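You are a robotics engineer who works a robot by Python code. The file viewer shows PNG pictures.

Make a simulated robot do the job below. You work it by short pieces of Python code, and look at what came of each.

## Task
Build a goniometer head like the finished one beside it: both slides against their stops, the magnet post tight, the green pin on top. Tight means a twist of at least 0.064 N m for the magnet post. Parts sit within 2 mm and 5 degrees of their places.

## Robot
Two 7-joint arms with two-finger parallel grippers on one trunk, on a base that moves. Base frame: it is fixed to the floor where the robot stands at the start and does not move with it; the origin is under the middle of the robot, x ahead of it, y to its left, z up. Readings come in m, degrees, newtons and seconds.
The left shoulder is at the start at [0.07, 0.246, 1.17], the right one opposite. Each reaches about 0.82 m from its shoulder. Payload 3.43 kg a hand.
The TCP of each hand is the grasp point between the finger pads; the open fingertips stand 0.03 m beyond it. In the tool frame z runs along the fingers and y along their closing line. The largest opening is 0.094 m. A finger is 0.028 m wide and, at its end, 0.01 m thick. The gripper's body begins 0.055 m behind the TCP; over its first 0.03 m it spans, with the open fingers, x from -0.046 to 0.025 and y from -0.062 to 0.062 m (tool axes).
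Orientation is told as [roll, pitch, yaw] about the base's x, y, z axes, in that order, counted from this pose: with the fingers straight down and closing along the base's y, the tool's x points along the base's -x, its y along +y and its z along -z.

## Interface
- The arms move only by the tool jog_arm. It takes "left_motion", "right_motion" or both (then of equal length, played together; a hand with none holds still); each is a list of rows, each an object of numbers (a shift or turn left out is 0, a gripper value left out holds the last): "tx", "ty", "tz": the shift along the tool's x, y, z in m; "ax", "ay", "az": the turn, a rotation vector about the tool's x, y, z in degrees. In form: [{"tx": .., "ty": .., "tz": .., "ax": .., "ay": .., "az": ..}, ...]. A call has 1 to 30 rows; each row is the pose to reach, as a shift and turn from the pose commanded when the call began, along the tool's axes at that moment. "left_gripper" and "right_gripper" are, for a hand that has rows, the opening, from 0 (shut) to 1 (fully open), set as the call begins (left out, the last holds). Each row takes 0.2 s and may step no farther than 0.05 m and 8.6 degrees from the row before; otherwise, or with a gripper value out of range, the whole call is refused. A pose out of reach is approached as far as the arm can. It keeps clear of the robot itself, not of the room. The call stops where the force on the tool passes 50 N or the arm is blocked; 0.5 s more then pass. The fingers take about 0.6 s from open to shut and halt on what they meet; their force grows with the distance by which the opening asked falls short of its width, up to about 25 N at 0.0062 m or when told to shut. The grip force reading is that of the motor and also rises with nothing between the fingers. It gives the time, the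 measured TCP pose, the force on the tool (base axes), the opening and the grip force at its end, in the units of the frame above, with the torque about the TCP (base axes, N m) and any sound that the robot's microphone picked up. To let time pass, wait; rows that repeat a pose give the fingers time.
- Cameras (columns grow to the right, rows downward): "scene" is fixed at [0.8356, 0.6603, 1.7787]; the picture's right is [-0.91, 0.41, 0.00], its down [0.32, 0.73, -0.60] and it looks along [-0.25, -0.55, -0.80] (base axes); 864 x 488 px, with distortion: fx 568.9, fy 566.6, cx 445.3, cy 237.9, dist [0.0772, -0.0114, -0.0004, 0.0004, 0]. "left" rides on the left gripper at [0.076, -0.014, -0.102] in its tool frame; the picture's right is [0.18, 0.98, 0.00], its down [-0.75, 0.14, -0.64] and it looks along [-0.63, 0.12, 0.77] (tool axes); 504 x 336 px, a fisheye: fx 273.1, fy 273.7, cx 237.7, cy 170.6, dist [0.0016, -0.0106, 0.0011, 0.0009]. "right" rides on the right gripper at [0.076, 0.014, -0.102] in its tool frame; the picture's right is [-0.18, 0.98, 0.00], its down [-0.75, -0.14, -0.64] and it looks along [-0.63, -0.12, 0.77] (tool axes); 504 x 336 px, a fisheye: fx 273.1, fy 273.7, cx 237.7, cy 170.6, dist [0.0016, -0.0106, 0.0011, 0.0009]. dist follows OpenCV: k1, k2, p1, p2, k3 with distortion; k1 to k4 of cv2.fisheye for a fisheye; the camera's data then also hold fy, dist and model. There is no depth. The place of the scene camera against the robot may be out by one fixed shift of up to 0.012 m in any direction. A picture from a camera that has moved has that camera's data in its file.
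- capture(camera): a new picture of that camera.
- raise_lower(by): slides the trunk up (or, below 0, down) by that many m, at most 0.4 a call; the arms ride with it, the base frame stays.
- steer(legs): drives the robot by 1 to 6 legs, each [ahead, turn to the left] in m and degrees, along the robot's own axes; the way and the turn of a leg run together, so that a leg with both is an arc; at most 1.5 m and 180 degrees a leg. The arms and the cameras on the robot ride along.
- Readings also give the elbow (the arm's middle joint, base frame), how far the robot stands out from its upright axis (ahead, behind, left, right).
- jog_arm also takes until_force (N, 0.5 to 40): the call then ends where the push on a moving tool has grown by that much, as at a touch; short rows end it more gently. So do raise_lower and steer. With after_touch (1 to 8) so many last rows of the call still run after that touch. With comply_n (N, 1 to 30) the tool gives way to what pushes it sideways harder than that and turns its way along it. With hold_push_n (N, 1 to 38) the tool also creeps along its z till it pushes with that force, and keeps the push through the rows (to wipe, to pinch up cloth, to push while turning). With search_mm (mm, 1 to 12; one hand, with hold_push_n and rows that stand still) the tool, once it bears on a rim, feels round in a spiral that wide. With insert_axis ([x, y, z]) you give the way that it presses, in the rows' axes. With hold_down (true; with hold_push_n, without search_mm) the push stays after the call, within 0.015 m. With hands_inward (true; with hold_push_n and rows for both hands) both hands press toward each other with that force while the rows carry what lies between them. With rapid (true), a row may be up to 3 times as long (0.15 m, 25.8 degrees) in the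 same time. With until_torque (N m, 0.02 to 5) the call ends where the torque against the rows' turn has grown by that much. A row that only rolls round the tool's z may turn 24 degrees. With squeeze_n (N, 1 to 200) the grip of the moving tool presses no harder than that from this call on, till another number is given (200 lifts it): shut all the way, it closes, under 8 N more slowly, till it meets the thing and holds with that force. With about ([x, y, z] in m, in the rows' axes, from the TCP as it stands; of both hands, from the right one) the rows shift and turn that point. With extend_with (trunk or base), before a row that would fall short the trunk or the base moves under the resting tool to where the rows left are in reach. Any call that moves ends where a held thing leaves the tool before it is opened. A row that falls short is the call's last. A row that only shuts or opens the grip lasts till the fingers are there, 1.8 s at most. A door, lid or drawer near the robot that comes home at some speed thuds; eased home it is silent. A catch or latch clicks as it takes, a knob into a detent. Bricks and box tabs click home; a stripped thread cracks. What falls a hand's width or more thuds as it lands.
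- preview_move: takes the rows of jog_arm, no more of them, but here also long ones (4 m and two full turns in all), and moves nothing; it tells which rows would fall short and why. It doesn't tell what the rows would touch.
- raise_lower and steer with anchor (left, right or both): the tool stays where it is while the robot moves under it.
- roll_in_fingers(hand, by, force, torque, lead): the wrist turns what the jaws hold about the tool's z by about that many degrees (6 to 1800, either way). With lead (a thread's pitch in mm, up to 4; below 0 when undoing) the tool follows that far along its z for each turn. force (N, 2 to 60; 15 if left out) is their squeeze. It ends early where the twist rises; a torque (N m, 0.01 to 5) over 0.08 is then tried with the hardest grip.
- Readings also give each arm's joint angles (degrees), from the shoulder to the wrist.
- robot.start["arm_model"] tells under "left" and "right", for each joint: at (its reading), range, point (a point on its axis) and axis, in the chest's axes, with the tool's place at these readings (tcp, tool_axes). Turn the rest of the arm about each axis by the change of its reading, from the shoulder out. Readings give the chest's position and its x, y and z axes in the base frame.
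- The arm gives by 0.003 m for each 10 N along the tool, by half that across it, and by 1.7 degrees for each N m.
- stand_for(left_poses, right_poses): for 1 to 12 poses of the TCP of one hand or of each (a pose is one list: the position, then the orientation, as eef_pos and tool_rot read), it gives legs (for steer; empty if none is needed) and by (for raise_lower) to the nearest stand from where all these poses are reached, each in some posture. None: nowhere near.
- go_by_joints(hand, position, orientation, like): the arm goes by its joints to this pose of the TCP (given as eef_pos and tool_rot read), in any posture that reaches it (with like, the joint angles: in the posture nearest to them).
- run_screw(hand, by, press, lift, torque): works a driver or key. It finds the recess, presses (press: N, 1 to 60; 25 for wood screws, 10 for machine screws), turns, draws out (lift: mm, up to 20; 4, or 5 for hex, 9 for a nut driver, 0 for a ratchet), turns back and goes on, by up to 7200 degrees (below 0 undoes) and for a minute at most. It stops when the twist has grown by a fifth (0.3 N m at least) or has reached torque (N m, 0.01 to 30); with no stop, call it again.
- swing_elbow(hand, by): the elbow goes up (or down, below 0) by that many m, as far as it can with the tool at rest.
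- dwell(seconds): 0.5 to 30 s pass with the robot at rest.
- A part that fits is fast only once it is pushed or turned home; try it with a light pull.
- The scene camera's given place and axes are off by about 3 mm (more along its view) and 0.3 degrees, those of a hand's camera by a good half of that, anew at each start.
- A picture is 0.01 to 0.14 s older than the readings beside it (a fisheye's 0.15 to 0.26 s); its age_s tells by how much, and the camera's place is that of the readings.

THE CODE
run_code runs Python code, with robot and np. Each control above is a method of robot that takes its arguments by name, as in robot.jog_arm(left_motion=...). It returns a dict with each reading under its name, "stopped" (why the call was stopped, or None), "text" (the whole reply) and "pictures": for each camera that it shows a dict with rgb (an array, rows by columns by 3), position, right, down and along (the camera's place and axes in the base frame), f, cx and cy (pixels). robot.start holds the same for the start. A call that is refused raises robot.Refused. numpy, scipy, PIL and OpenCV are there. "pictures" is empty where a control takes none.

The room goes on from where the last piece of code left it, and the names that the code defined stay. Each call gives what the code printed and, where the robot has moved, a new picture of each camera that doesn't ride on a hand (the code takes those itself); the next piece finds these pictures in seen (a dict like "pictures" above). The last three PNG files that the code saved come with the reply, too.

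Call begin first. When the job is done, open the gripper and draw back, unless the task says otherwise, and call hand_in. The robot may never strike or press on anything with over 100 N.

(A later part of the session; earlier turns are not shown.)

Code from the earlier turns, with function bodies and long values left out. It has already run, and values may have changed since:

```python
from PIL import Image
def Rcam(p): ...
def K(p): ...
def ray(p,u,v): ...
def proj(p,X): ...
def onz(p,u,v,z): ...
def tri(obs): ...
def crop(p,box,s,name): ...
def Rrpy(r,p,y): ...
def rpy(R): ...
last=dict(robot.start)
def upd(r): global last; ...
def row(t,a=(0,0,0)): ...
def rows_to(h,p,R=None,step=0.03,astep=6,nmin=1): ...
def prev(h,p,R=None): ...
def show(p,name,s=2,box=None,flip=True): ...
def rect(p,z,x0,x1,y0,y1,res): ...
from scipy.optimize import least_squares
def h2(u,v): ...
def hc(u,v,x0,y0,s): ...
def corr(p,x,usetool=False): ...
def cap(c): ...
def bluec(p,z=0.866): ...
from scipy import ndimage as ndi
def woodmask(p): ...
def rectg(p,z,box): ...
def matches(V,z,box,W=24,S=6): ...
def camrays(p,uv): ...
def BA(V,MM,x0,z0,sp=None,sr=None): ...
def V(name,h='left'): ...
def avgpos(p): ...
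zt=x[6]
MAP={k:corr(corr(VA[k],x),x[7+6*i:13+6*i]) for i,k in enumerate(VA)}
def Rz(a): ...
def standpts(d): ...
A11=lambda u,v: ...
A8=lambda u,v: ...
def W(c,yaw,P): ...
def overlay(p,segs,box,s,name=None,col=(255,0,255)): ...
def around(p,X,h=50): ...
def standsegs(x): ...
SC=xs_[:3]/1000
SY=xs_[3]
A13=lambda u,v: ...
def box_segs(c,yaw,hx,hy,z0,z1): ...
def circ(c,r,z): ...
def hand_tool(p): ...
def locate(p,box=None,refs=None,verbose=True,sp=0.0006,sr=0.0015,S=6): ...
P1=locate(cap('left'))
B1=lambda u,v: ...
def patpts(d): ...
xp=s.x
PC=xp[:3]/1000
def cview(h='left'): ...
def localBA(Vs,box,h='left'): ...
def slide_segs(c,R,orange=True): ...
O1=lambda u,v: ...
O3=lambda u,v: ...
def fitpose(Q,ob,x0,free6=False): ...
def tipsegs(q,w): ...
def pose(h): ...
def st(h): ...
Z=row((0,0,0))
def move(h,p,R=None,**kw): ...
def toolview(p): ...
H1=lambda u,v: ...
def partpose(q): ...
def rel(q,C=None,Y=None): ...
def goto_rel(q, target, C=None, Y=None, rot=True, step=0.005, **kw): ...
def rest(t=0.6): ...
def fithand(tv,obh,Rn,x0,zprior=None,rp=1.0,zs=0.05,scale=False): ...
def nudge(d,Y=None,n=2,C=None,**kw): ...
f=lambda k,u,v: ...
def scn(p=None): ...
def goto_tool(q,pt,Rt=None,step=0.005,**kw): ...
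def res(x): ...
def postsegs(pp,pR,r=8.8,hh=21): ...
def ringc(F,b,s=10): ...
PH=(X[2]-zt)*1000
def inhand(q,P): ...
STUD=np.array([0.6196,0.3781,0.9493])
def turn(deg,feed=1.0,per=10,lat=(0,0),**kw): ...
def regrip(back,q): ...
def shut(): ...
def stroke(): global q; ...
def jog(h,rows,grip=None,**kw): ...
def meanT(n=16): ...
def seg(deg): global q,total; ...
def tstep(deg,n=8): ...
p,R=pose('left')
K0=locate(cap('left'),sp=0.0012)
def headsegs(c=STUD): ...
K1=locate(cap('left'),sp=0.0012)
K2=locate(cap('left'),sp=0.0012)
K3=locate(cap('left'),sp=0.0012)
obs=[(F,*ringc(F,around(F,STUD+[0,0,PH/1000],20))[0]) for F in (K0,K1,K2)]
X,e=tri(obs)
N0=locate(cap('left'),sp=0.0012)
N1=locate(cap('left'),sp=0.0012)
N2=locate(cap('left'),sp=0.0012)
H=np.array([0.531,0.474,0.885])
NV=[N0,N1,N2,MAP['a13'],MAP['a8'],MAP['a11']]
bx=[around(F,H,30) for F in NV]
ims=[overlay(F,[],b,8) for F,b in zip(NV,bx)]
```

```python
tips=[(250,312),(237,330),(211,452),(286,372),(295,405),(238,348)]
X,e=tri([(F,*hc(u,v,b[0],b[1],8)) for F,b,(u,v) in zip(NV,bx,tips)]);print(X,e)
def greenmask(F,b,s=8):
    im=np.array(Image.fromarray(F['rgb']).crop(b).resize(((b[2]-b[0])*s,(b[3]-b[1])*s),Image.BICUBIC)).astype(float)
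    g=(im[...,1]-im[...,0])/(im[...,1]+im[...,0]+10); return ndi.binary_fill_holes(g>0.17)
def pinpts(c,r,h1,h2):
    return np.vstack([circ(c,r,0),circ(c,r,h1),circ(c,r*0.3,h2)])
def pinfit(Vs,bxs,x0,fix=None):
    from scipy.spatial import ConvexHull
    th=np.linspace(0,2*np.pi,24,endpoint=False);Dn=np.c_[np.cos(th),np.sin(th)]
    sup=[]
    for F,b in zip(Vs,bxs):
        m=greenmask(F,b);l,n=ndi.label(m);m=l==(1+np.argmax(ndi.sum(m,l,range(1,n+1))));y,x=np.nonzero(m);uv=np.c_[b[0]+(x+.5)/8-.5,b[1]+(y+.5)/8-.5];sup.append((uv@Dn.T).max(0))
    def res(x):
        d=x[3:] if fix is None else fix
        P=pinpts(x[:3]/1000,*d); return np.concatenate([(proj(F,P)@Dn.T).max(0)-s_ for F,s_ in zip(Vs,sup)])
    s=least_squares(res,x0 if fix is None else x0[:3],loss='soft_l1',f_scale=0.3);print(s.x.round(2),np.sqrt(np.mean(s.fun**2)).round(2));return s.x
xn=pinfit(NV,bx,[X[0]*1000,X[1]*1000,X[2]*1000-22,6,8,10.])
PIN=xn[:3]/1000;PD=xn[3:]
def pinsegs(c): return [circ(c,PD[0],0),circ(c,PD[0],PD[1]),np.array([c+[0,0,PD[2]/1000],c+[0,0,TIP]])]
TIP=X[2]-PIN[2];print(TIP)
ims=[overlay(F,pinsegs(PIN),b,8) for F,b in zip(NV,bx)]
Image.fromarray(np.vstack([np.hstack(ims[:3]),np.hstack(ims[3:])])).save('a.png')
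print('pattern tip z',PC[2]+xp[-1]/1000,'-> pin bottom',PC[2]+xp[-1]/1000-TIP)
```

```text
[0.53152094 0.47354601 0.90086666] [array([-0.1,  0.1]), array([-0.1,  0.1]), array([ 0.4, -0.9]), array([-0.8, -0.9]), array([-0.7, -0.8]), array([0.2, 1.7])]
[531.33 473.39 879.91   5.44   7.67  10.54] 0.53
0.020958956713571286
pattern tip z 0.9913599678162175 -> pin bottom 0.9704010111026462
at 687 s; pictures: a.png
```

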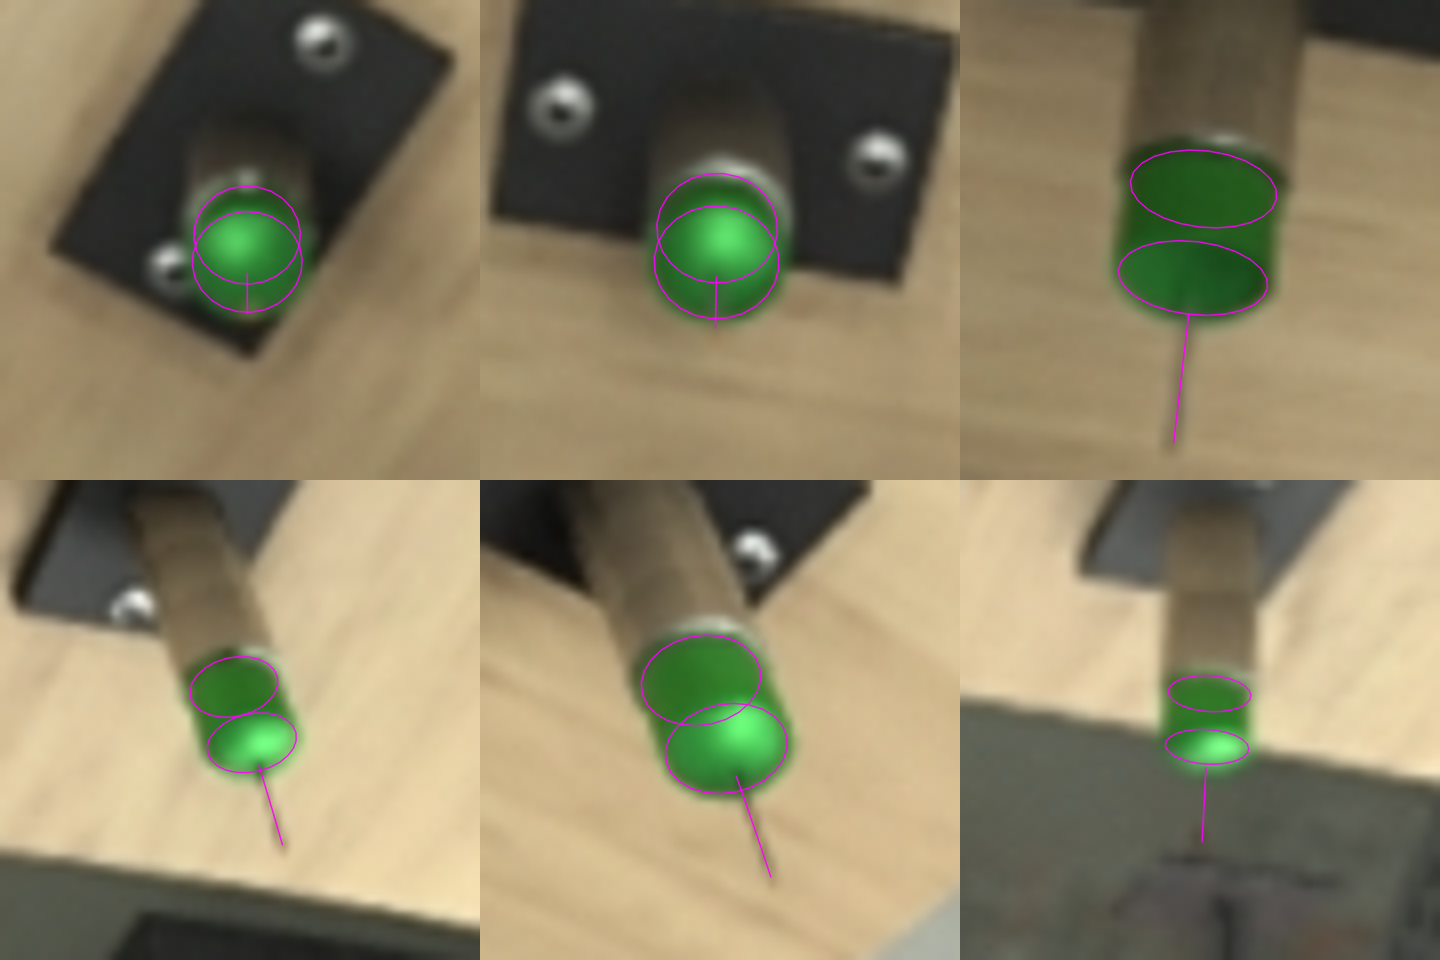

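```python
Rn_=Rrpy(0,0,SY)
move('left',[0.51,0.47,0.97],Rrpy(0,-10,SY),step=0.012)
move('left',[0.525,0.405,0.96],Rn_,grip=0.15)
q=locate(cap('left'),sp=0.0012)
q=goto_tool(q,[0.525,0.405,0.888],Rn_,step=0.005,until_force=3)
r=jog('left',[row((0,0,0.001*(i+1))) for i in range(12)],until_force=2.5);print(r['stopped'])
jog('left',[row((0,0,0.0006))]);d=rest(1.0)
q=locate(cap('left'),sp=0.0012);tp,tR=hand_tool(q);print(d['left_wrist_force'],tp,rpy(tR),'tip length',tp[2]-zt)
TIPL=tp[2]-zt
move('left',[0.525,0.405,0.96],Rn_,step=0.012)
```

```text
left t 688.8 pos [0.5078 0.4695 0.9704] rot [-0.35, -10.3, 10.29] F [0.17, 0.03, 0.21] T [0.02, -0.01, -0.03] w 0.0561 g 0.0 elb [0.29 0.39 1.43] stop None
left t 690.4 pos [0.5273 0.4045 0.959 ] rot [0.06, 0.18, 10.3] F [0.06, 0.24, -0.08] T [0.0, 0.01, 0.04] w 0.0145 g 0.1 elb [0.34 0.35 1.42] stop None
locate n 264 med 0.21 d [0.18 0.04 0.27] [ 0.01 -0.06  0.03]
stop None F [-0.3 -0.   0.2] w 0.0145 pos [0.5243 0.4052 0.8883] rot [ 0.04  0.16 10.35] err [-0.7  0.2  0.3]
stopped in row 10 (left hand): the force on the tool changed by as much as was asked; the commanded pose now lies on the row's line, as far along as the tool got
locate n 120 med 0.23 d [ 0.7  -0.28 -0.04] [-0.    0.07 -0.05]
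[-0.13, -0.12, 0.41] [0.52457946 0.40464825 0.88016553] [ 0.05034204  0.09752177 10.33636311] tip length 0.030686929127152873
left t 701.1 pos [0.5253 0.4054 0.9589] rot [0.01, 0.1, 10.37] F [-0.47, 0.15, -0.36] T [0.01, 0.03, 0.04] w 0.0145 g 0.2 elb [0.34 0.35 1.42] stop None
at 701 s; pictures: scene
```

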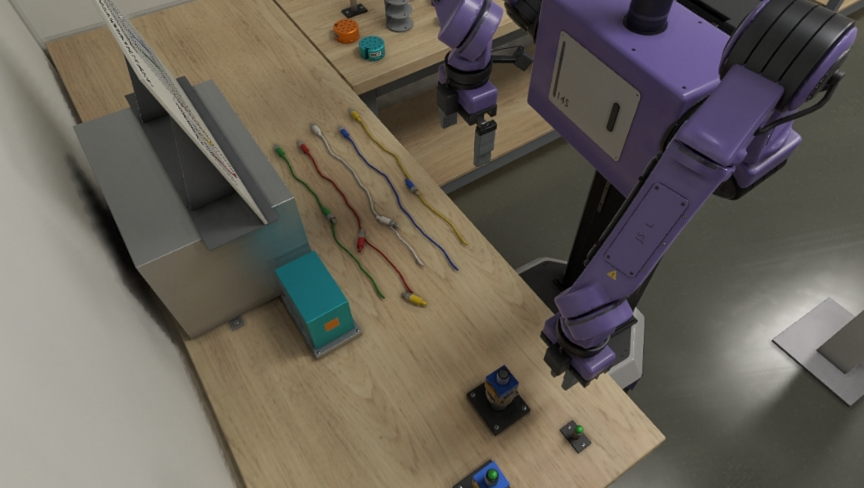

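```python
PIN=np.array([0.5314,0.47347,0.8797])
TP=PIN+[0,0,0.0023+0.0305]-Rn_@np.array([0,0.0004,0])
move('left',TP+[0,0,0.04],Rn_,grip=0.34)
q=locate(cap('left'),sp=0.0012)
q=goto_tool(q,TP+[0,0,0.01],Rn_,step=0.004,until_force=3)
for i in range(5):
    q=goto_tool(q,TP,Rn_,step=0.002)
    ih=inhand(q,PIN);print(ih.round(2))
    if abs(ih[0])<0.6 and abs(ih[1]-0.4)<0.4 and abs(ih[2]-32.8)<0.45:break
overlay(q,pinsegs(PIN),(190,80,290,180),7,'a.png');
```

```text
left t 702.8 pos [0.5317 0.4738 0.9537] rot [0.22, -0.11, 10.26] F [-0.23, 0.18, -0.01] T [0.02, 0.01, -0.04] w 0.0321 g 0.0 elb [0.34 0.39 1.4 ] stop None
locate n 111 med 0.2 d [ 0.06  0.18 -0.05] [0.04 0.07 0.  ]
stop None F [0.1 0.  0.4] w 0.0321 pos [0.5318 0.472  0.9223] rot [ 0.19  0.04 10.26] err [ 0.4 -1.1 -0.2]
stop None F [ 0.   0.2 -0.2] w 0.0321 pos [0.5311 0.4726 0.913 ] rot [-0.41 -0.1  10.3 ] err [-0.4 -0.5  0.5]
[-0.42  1.02 33.31]
stop None F [0.3 0.2 0.2] w 0.0321 pos [0.5318 0.4735 0.9116] rot [ 0.15  0.11 10.25] err [ 0.4  0.5 -0.9]
[ 0.38 -0.07 31.95]
stop None F [-0.3  0.5 -0.1] w 0.0321 pos [0.5314 0.4727 0.9126] rot [ 0.17  0.08 10.28] err [-0.1 -0.4  0.1]
[-0.17  0.68 32.87]
at 710 s; pictures: scene, a.png
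```

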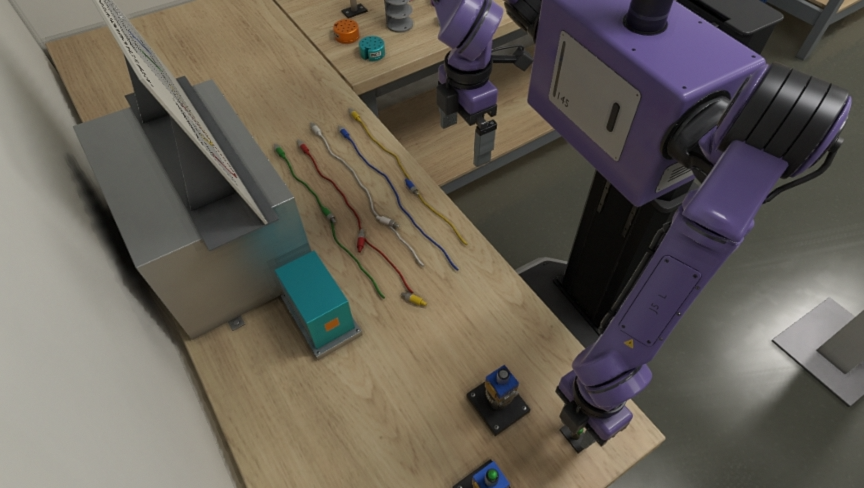

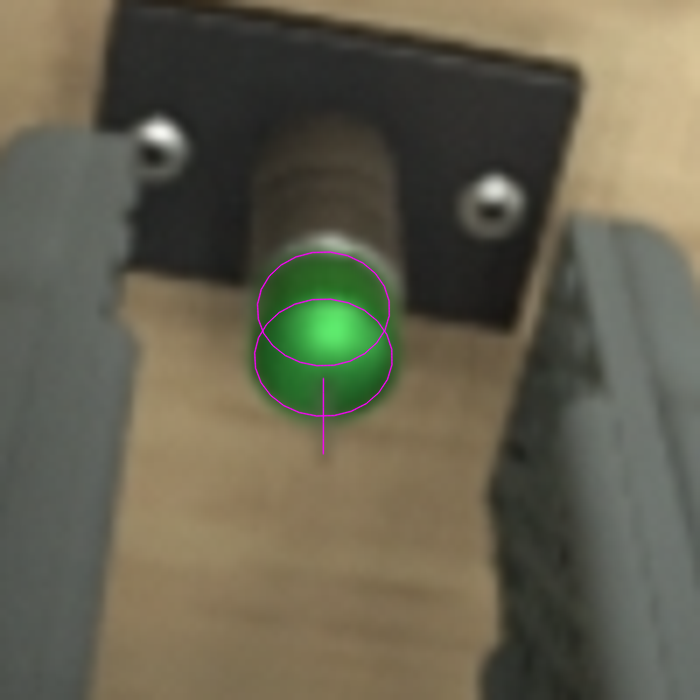

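```python
jog('left',[Z]*8,grip=0.0,squeeze_n=5);rest();st('left')
jog('left',[Z]*3,grip=0.0,squeeze_n=12);rest();st('left')
q=locate(cap('left'),sp=0.0012);tp,tR=hand_tool(q);hp=tR.T@(PIN-tp);print(hp*1000)
a=overlay(q,pinsegs(PIN),(190,80,290,180),7)
for dz in (1,1,3):
    r=jog('left',[row((0,0,-dz*0.0005)),row((0,0,-dz*0.001))]);d=rest();print(r['stopped'],d['left_wrist_force'],d['left_width'])
r=jog('left',[row((0,0,-0.004*(i+1))) for i in range(6)]);rest();st('left')
q=locate(cap('left'),sp=0.0012);tp,tR=hand_tool(q)
b=overlay(q,pinsegs(tp+tR@hp),(190,80,290,180),7)
Image.fromarray(np.hstack([a,b])).save('a.png')
```

```text
left t 714.9 pos [0.53   0.4735 0.9128] rot [-0.01, -0.08, 10.33] F [0.15, 0.14, -0.1] T [-0.03, 0.01, 0.01] w 0.0107 g 10.0 elb [0.37 0.4  1.38] stop None
left t 716.1 pos [0.5301 0.4735 0.9128] rot [-0.01, -0.08, 10.33] F [0.18, 0.14, 0.26] T [-0.01, -0.01, -0.01] w 0.0106 g 12.5 elb [0.37 0.4  1.38] stop None
locate n 97 med 0.26 d [ 1.5  -0.58 -0.33] [-0.03  0.04  0.02]
[ 0.0879558   0.59110813 32.65983823]
None [0.11, -0.11, 0.19] 0.0106
None [0.13, 0.12, -0.11] 0.0106
None [-0.33, -0.2, -0.09] 0.0106
left t 722.0 pos [0.5305 0.4733 0.9415] rot [-0.04, -0.0, 10.33] F [0.29, -0.37, -0.04] T [-0.02, 0.01, -0.04] w 0.0106 g 12.2 elb [0.35 0.39 1.4 ] stop None
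locate n 107 med 0.19 d [ 0.32 -0.27  0.07] [-0.02  0.04  0.01]
at 722 s; pictures: scene, a.png
```

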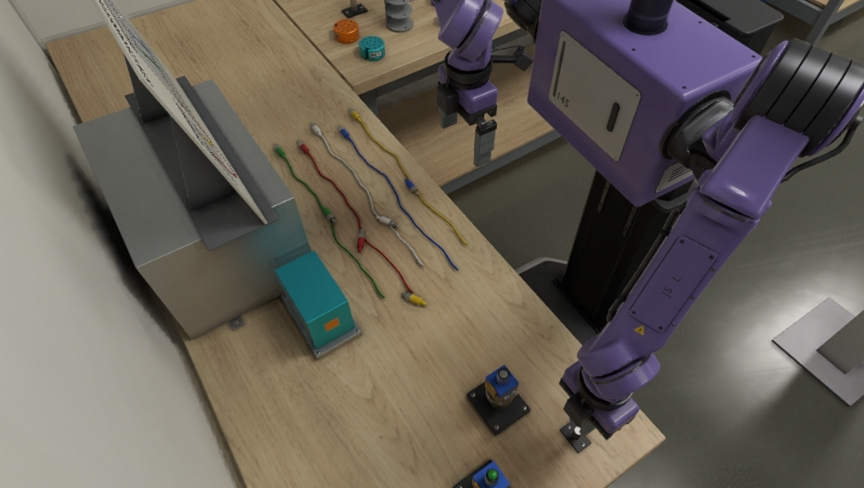

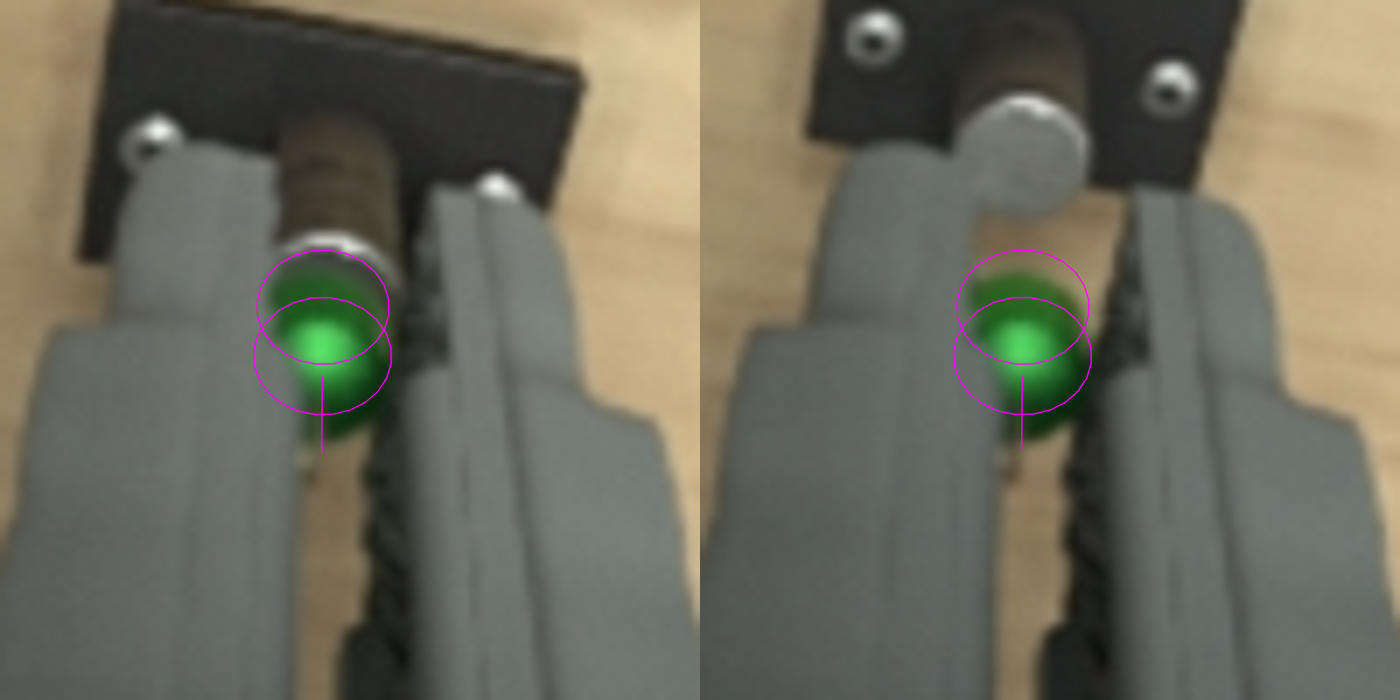

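```python
tv=toolview(q)
tipuv=hc(1010-700,481,190,80,7)
d=ray(tv,*tipuv); zt_tip=hp[2]-TIP; Xt=tv['position']+d*(zt_tip-tv['position'][2])/d[2]; print(Xt*1000)
hp=np.array([Xt[0],0.5*(Xt[1]+0.0004),hp[2]]); hR=Rn_.T@Rz(SY); print(hp*1000)
q=goto_rel(q,[0,0,4],PIN,step=0.004,until_force=3)
q=nudge([0,0,-6.5],C=PIN,n=12,until_force=2.5)
tp,tR=hand_tool(q)
overlay(q,pinsegs(tp+tR@hp),(190,80,290,180),7,'a.png');
```

```text
[-2.58604384  0.23554705 11.70088151]
[-2.58604384  0.31777352 32.65983823]
stop None F [ 0.1  0.2 -0.1] T [0.   0.01 0.  ] w 0.0106
locate n 97 med 0.17 d [ 0.77 -0.15  0.75] [-0.    0.18  0.02]
rel [0.94 0.03 3.13] [-0.03  0.14  0.05]
stop stopped in row 6 (left hand): the force on the tool changed  F [-0.3  0.  -0.1] T [ 0.02 -0.03 -0.01] w 0.0106 ** stopped in row 6 (left hand) the force on the tool changed by as much as was asked; the commanded pose now lies on the row's line, as far along as the tool got rel [1.22 0.03 1.58] [-0.02  0.03  0.05]
at 727 s; pictures: scene, a.png
```

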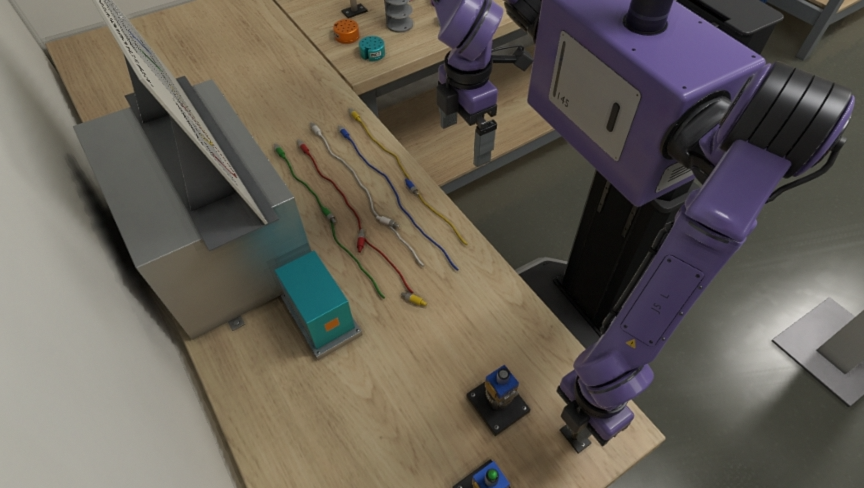

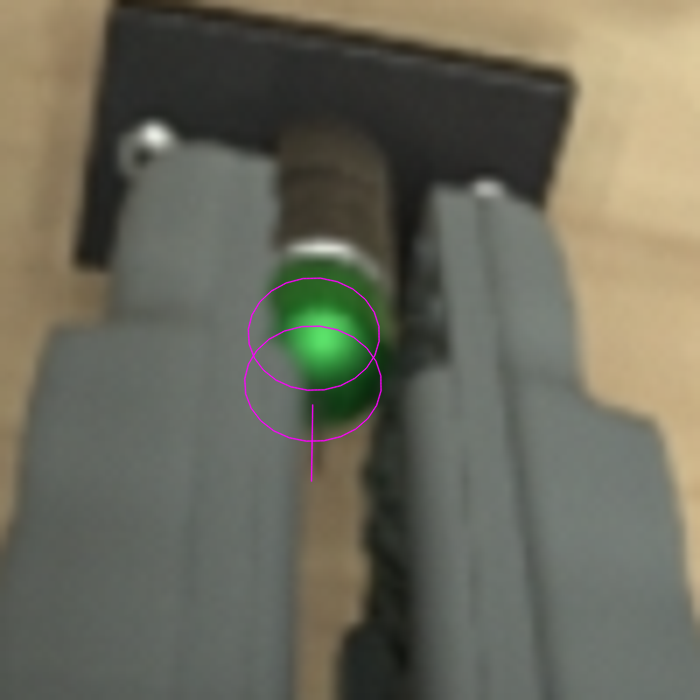

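```python
st('left')
a=overlay(q,pinsegs(PIN),(200,90,270,160),7)
jog('left',[Z]*6,grip=0.28);rest();st('left')
q=locate(cap('left'),sp=0.0012);print(inhand(q,PIN))
b=overlay(q,pinsegs(PIN),(200,90,270,160),7)
Image.fromarray(np.hstack([a,b])).save('a.png')
```

```text
left t 727.3 pos [0.5291 0.4734 0.9132] rot [-0.02, 0.01, 10.42] F [-0.26, -0.01, -0.07] T [0.03, -0.03, -0.01] w 0.0106 g 12.1 elb [0.37 0.4  1.39] stop None
left t 729.5 pos [0.5296 0.4714 0.914 ] rot [0.02, 0.09, 10.32] F [-0.23, 0.15, -0.21] T [0.0, 0.01, -0.01] w 0.026 g 0.1 elb [0.36 0.4  1.39] stop None
locate n 91 med 0.2 d [ 0.34  0.81 -0.19] [-0.03  0.02  0.05]
[-1.80654874  0.9841177  34.10730204]
at 730 s; pictures: scene, a.png
```

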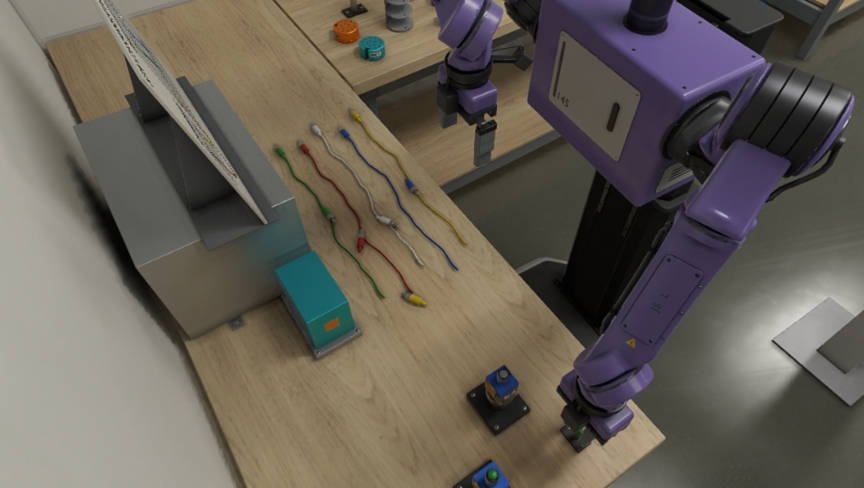

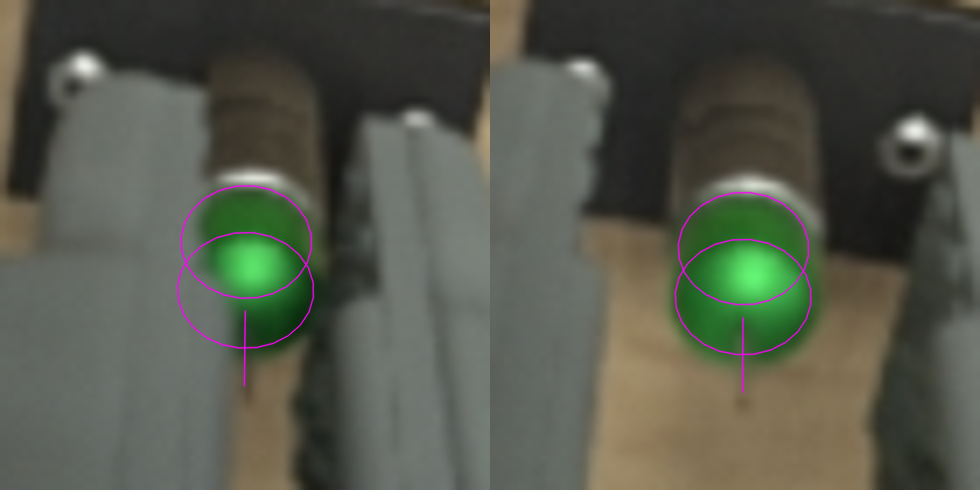

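```python
for i in range(6):
    q=goto_tool(q,TP,Rn_,step=0.002)
    ih=inhand(q,PIN);print(ih.round(2))
    if abs(ih[0])<0.7 and abs(ih[1]-0.6)<0.3 and -0.7<ih[2]-32.8<0.3:break
jog('left',[Z]*3,grip=0.17,squeeze_n=4);rest();st('left')
q=locate(cap('left'),sp=0.0012);a=overlay(q,pinsegs(PIN),(200,90,270,160),7)
jog('left',[Z]*6,grip=0.0,squeeze_n=4);rest();st('left')
jog('left',[Z]*3,grip=0.0,squeeze_n=12);rest();st('left')
q=locate(cap('left'),sp=0.0012);tp,tR=hand_tool(q);hp=tR.T@(PIN-tp);print(hp*1000)
b=overlay(q,pinsegs(PIN),(200,90,270,160),7)
r=jog('left',[row((0,0,-0.002*(i+1))) for i in range(12)]);print(r['stopped']);rest();st('left')
q=locate(cap('left'),sp=0.0012);tp,tR=hand_tool(q)
c=overlay(q,pinsegs(tp+tR@hp),(200,90,270,160),7)
Image.fromarray(np.hstack([a,b,c])).save('a.png')
```

```text
stop None F [-0.2 -0.  -0. ] w 0.026 pos [0.5306 0.4735 0.9137] rot [-0.03  0.22 10.36] err [-0.8  0.4  1.2]
[-0.86 -0.17 34.  ]
stop None F [-0.2 -0.2  0.2] w 0.026 pos [0.5317 0.4738 0.9125] rot [ 0.12 -0.47 10.38] err [ 0.2  0.7 -0. ]
[ 0.6  -0.36 32.76]
stop None F [0.2 0.3 0.2] w 0.026 pos [0.5313 0.4722 0.9121] rot [-0.08  0.17 10.37] err [-0.1 -0.8 -0.4]
[-0.39  1.23 32.38]
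stop None F [-0.1  0.1  0.2] w 0.026 pos [0.5316 0.4732 0.9122] rot [ 0.03  0.13 10.41] err [ 0.2  0.2 -0.3]
[ 0.13  0.25 32.52]
stop None F [-0.2 -0.   0.1] w 0.026 pos [0.5315 0.4734 0.9129] rot [-0.34 -0.27  9.88] err [0.1 0.4 0.4]
[ 0.28  0.25 33.24]
stop None F [-0.  -0.   0.1] w 0.026 pos [0.5316 0.4723 0.9126] rot [ 0.34 -0.14 10.37] err [ 0.2 -0.8  0.1]
[ 0.11  0.99 32.93]
left t 739.4 pos [0.5322 0.4722 0.9116] rot [0.33, -0.19, 10.34] F [0.14, 0.08, 0.05] T [0.03, 0.0, 0.0] w 0.0158 g 0.1 elb [0.37 0.4  1.38] stop None
locate n 96 med 0.2 d [-0.26  0.2   0.73] [0.01 0.02 0.04]
left t 742.0 pos [0.5321 0.4715 0.9118] rot [0.38, -0.15, 10.31] F [0.04, -0.04, 0.33] T [-0.04, 0.03, 0.01] w 0.0111 g 11.1 elb [0.37 0.4  1.38] stop None
left t 743.3 pos [0.5321 0.4715 0.9118] rot [0.38, -0.15, 10.31] F [-0.26, 0.03, 0.24] T [0.02, -0.01, 0.0] w 0.0111 g 10.0 elb [0.37 0.4  1.38] stop None
locate n 96 med 0.2 d [0.1  0.29 0.92] [0.02 0.03 0.04]
[ 0.46401601  1.43827846 33.0005101 ]
None
left t 746.7 pos [0.5302 0.4738 0.9352] rot [0.41, -0.04, 10.35] F [0.11, -0.14, -0.07] T [-0.02, -0.01, -0.02] w 0.0111 g 10.7 elb [0.35 0.39 1.4 ] stop None
locate n 114 med 0.19 d [ 1.2  -0.49  0.37] [-0.01  0.02  0.01]
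at 747 s; pictures: scene, a.png
```

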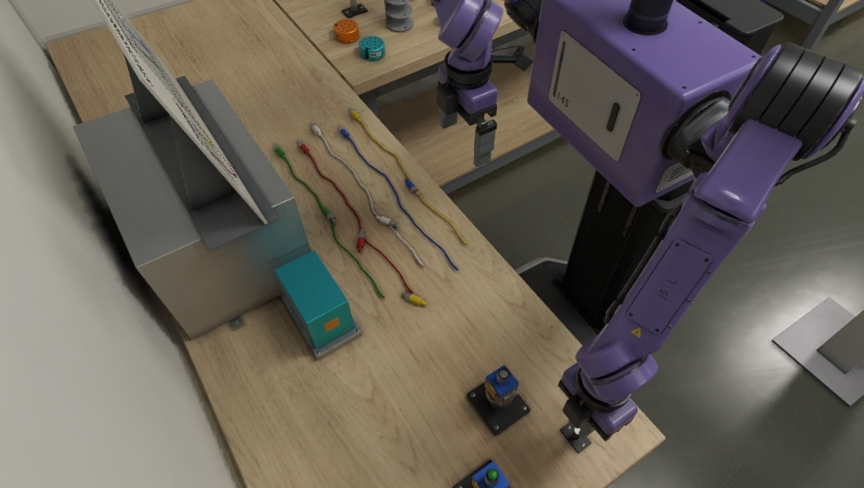

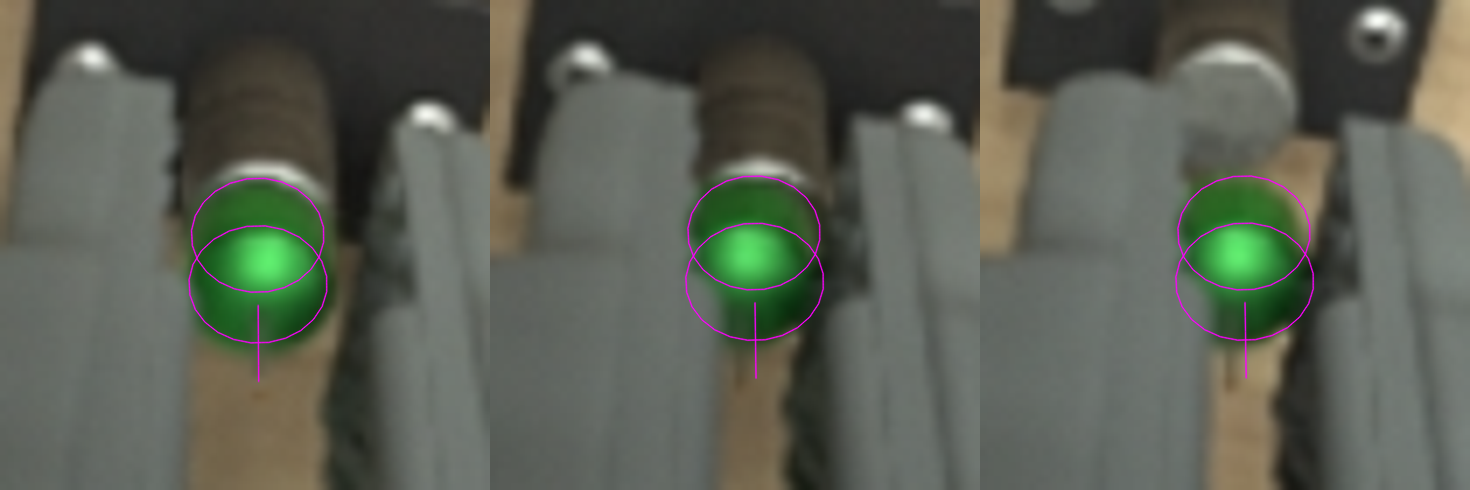

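```python
hp=np.array([0.4,0.4,33.0])/1000; hR=Rn_.T@Rz(SY)
TOP=np.array([0.6196,0.3780,0.9700])
move('left',[0.535,0.47,1.04],Rn_,step=0.015)
move('left',[TOP[0]+0.008,TOP[1],1.04],Rn_,step=0.015)
q=locate(cap('left'),sp=0.0012);tp,tR=hand_tool(q)
a=overlay(q,pinsegs(tp+tR@hp)+[circ(TOP,8.7,0)],(195,70,285,160),7)
q=goto_rel(q,[0,0,10],TOP,step=0.004,until_force=3)
for i in range(4):
    q=goto_rel(q,[0,0,5],TOP,step=0.002,rot=False)
    if np.hypot(*rel(q,TOP)[0][:2])<0.45:break
tp,tR=hand_tool(q)
b=overlay(q,pinsegs(tp+tR@hp)+[circ(TOP,8.7,0)],(195,70,285,160),7)
Image.fromarray(np.hstack([a,b])).save('a.png')
```

```text
left t 749.2 pos [0.5357 0.4696 1.0414] rot [-0.01, -0.0, 10.37] F [-0.03, -0.29, -0.08] T [0.01, -0.01, 0.0] w 0.0111 g 10.5 elb [0.3  0.36 1.44] stop None
left t 752.2 pos [0.6264 0.378  1.0401] rot [-0.18, -0.24, 10.29] F [0.52, -0.02, -0.12] T [-0.02, -0.03, -0.01] w 0.0111 g 10.1 elb [0.36 0.32 1.42] stop None
locate n 311 med 0.23 d [ 1.19 -0.05 -0.06] [-0.05 -0.   -0.01]
stop None F [-0.1  0.1  0.3] T [-0.   -0.01 -0.01] w 0.0111
locate n 328 med 0.23 d [ 0.19  0.68 -0.12] [-0.1   0.02  0.01]
rel [-0.06 -0.35  9.59] [ 0.04  0.17 -0.01]
stop None F [-0.5  0.2  0.2] T [-0.04 -0.02  0.04] w 0.0111
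locate n 331 med 0.23 d [-0.02  0.62 -0.5 ] [0.   0.09 0.03]
rel [ 0.36 -0.44  5.79] [0.07 0.18 0.  ]
stop None F [ 0.3 -0.   0. ] T [-0.03 -0.   -0.02] w 0.0111
locate n 331 med 0.22 d [ 0.61  1.17 -0.53] [-0.12  0.03 -0.11]
rel [-0.24  0.34  4.63] [ 0.02  0.22 -0.01]
at 758 s; pictures: scene, a.png
```

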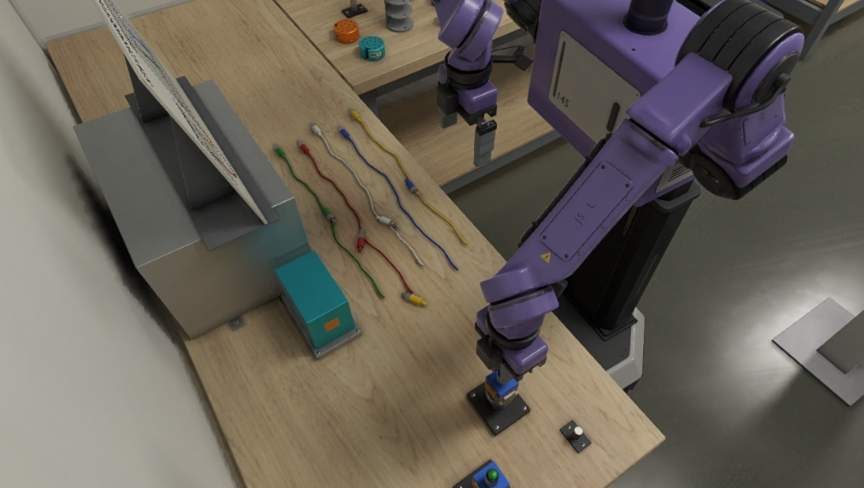

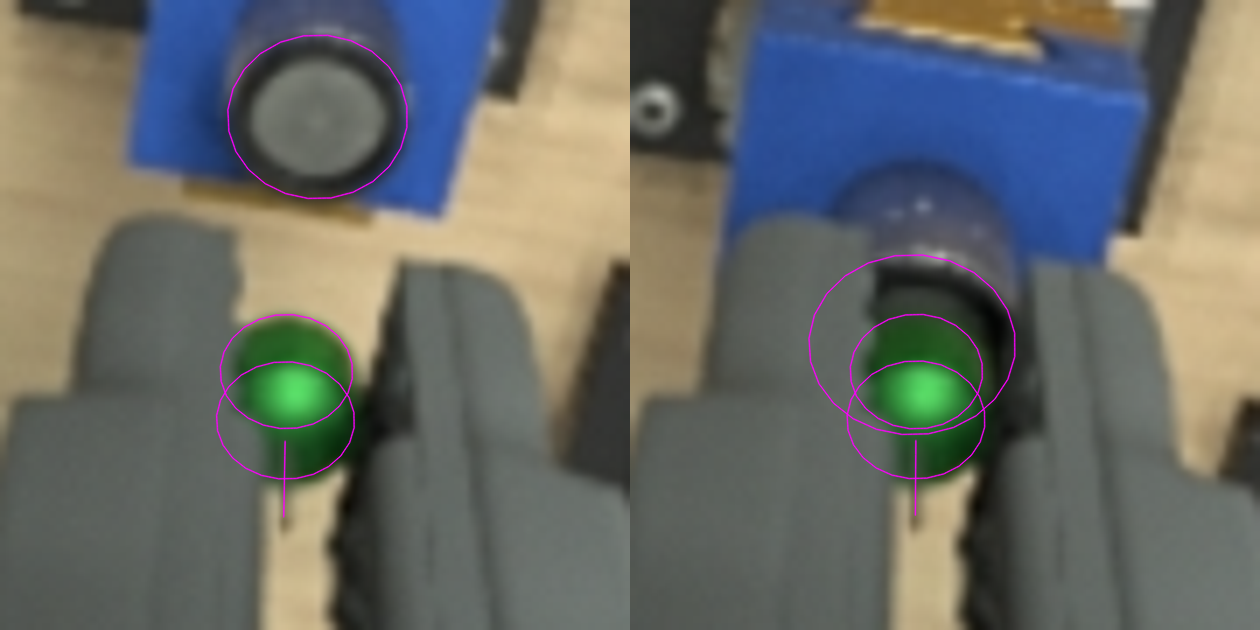

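```python
q=nudge([0,-0.15,-5.2],C=TOP,n=10,until_force=2.5)
tp,tR=hand_tool(q)
overlay(q,pinsegs(TOP)+[circ(TOP,8.7,0)],(195,70,285,160),7,'a.png');
```

```text
stop stopped in row 9 (left hand): the force on the tool changed  F [-0.3 -0.2 -0.1] T [0.   0.   0.01] w 0.0111 ** stopped in row 9 (left hand) the force on the tool changed by as much as was asked; the commanded pose now lies on the row's line, as far along as the tool got rel [-0.22  0.59  1.15] [ 0.    0.22 -0.02]
at 761 s; pictures: scene, a.png
```

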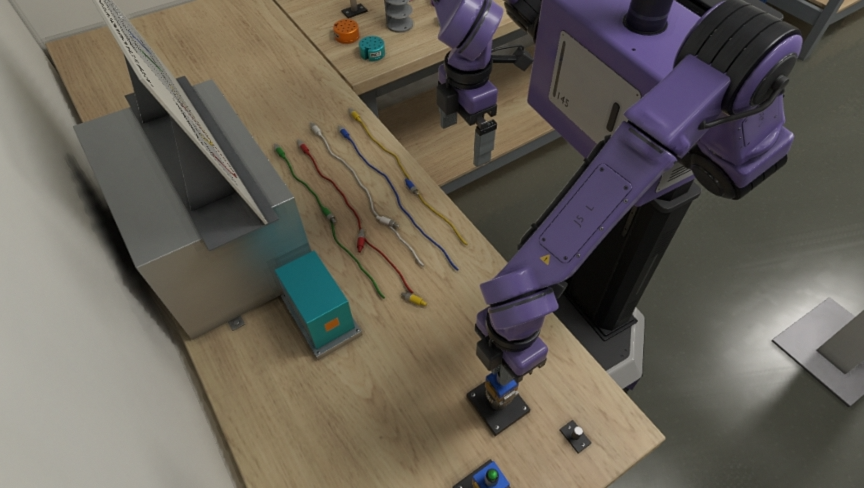

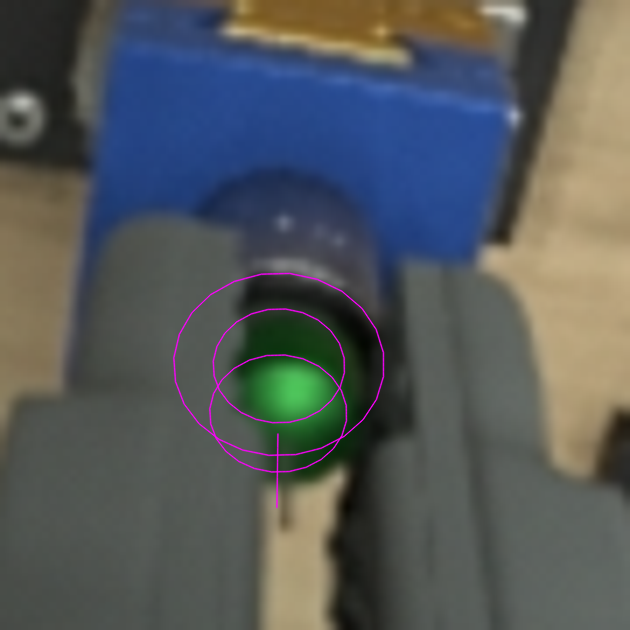

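```python
for i in range(3):
    q=nudge([0,-0.1,-0.7],C=TOP)
    if last['left_wrist_force'][2]>1.2:break
overlay(q,pinsegs(TOP)+[circ(TOP,8.7,0)],(195,70,285,160),7,'a.png');
```

```text
stop None F [-0.3 -0.2  0.5] T [-0.01  0.02  0.02] w 0.0111 rel [-0.37  0.43 -0.08] [ 0.04  0.19 -0.01]
stop None F [-0.3  0.2 -0.2] T [0.02 0.01 0.01] w 0.0111 rel [-0.3   0.54  0.02] [ 0.    0.2  -0.02]
stop None F [-0.  -0.1  1.4] T [-0.03 -0.02  0.  ] w 0.0111 rel [-0.31  0.44 -0.55] [ 0.03  0.15 -0.01]
at 766 s; pictures: scene, a.png
```

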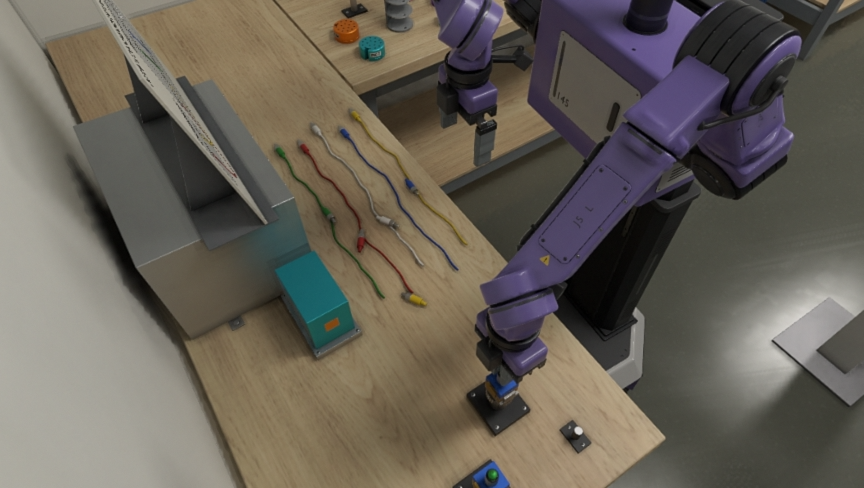

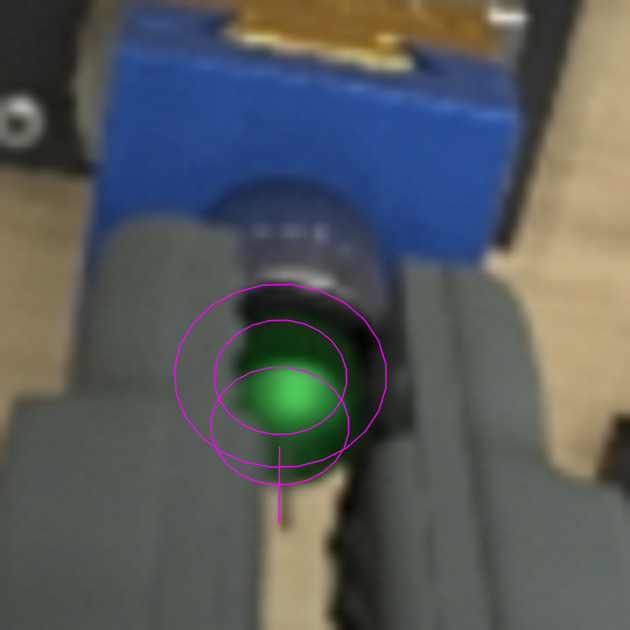

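```python
jog('left',[Z]*6,grip=0.4);rest();st('left')
q=locate(cap('left'),sp=0.0012)
a=overlay(q,pinsegs(TOP)+[circ(TOP,8.7,0)],(195,70,285,160),7)
r=jog('left',[row((0,0,-0.004*(i+1))) for i in range(11)]);rest();st('left')
E0=locate(cap('left'),sp=0.0012)
b=overlay(E0,pinsegs(TOP),around(E0,TOP,45),7)
Image.fromarray(np.hstack([a,b])).save('a.png')
move('left',[0.575,0.370,1.045],Rrpy(0,-15,SY),step=0.012,grip=1.0)
Tf=np.array([0.655,0.489,0.99])-PC+SC+[0,0,0.0008]
move('left',Tf,Rrpy(0,-35,SY),step=0.012)
E1=locate(cap('left'),sp=0.0012)
def side(F,c,hh=62,s=6):
    u,v=proj(F,c+[0,0,0.033])[0]; b=(int(u)-50,int(v)-hh-8,int(u)+50,int(v)+hh+8); return np.array(Image.fromarray(F['rgb']).crop(b).resize((100*s,(2*hh+16)*s),Image.BICUBIC))[::-1,::-1]
Image.fromarray(np.hstack([side(E1,SC),side(P1,PC-[0,0,.0008])])).save('b.png')
```

```text
left t 768.2 pos [0.6201 0.3777 1.0029] rot [0.08, 0.09, 10.31] F [-0.24, -0.19, 0.29] T [0.01, -0.01, -0.02] w 0.0379 g 0.2 elb [0.37 0.32 1.41] stop None
locate n 313 med 0.24 d [-0.2   0.55 -0.37] [-0.06  0.05 -0.03]
left t 771.4 pos [0.6214 0.3777 1.0472] rot [0.07, 0.13, 10.39] F [0.01, -0.07, 0.42] T [0.0, -0.01, -0.02] w 0.0379 g 0.1 elb [0.35 0.32 1.42] stop None
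locate n 316 med 0.25 d [-0.55  0.26 -0.17] [ 0.01  0.05 -0.08]
left t 774.0 pos [0.573  0.3693 1.0454] rot [0.06, -15.03, 10.27] F [-0.14, -0.15, -0.28] T [-0.03, -0.01, 0.01] w 0.0942 g 0.1 elb [0.29 0.25 1.44] stop None
left t 776.9 pos [0.5742 0.3685 0.9889] rot [-0.16, -34.81, 10.38] F [-0.05, 0.07, -0.41] T [0.02, -0.03, -0.02] w 0.0942 g 0.1 elb [0.3  0.36 1.43] stop None
locate n 103 med 0.17 d [ 0.2   0.21 -0.13] [ 0.13 -0.06 -0.02]
at 777 s; pictures: scene, a.png, b.png
```

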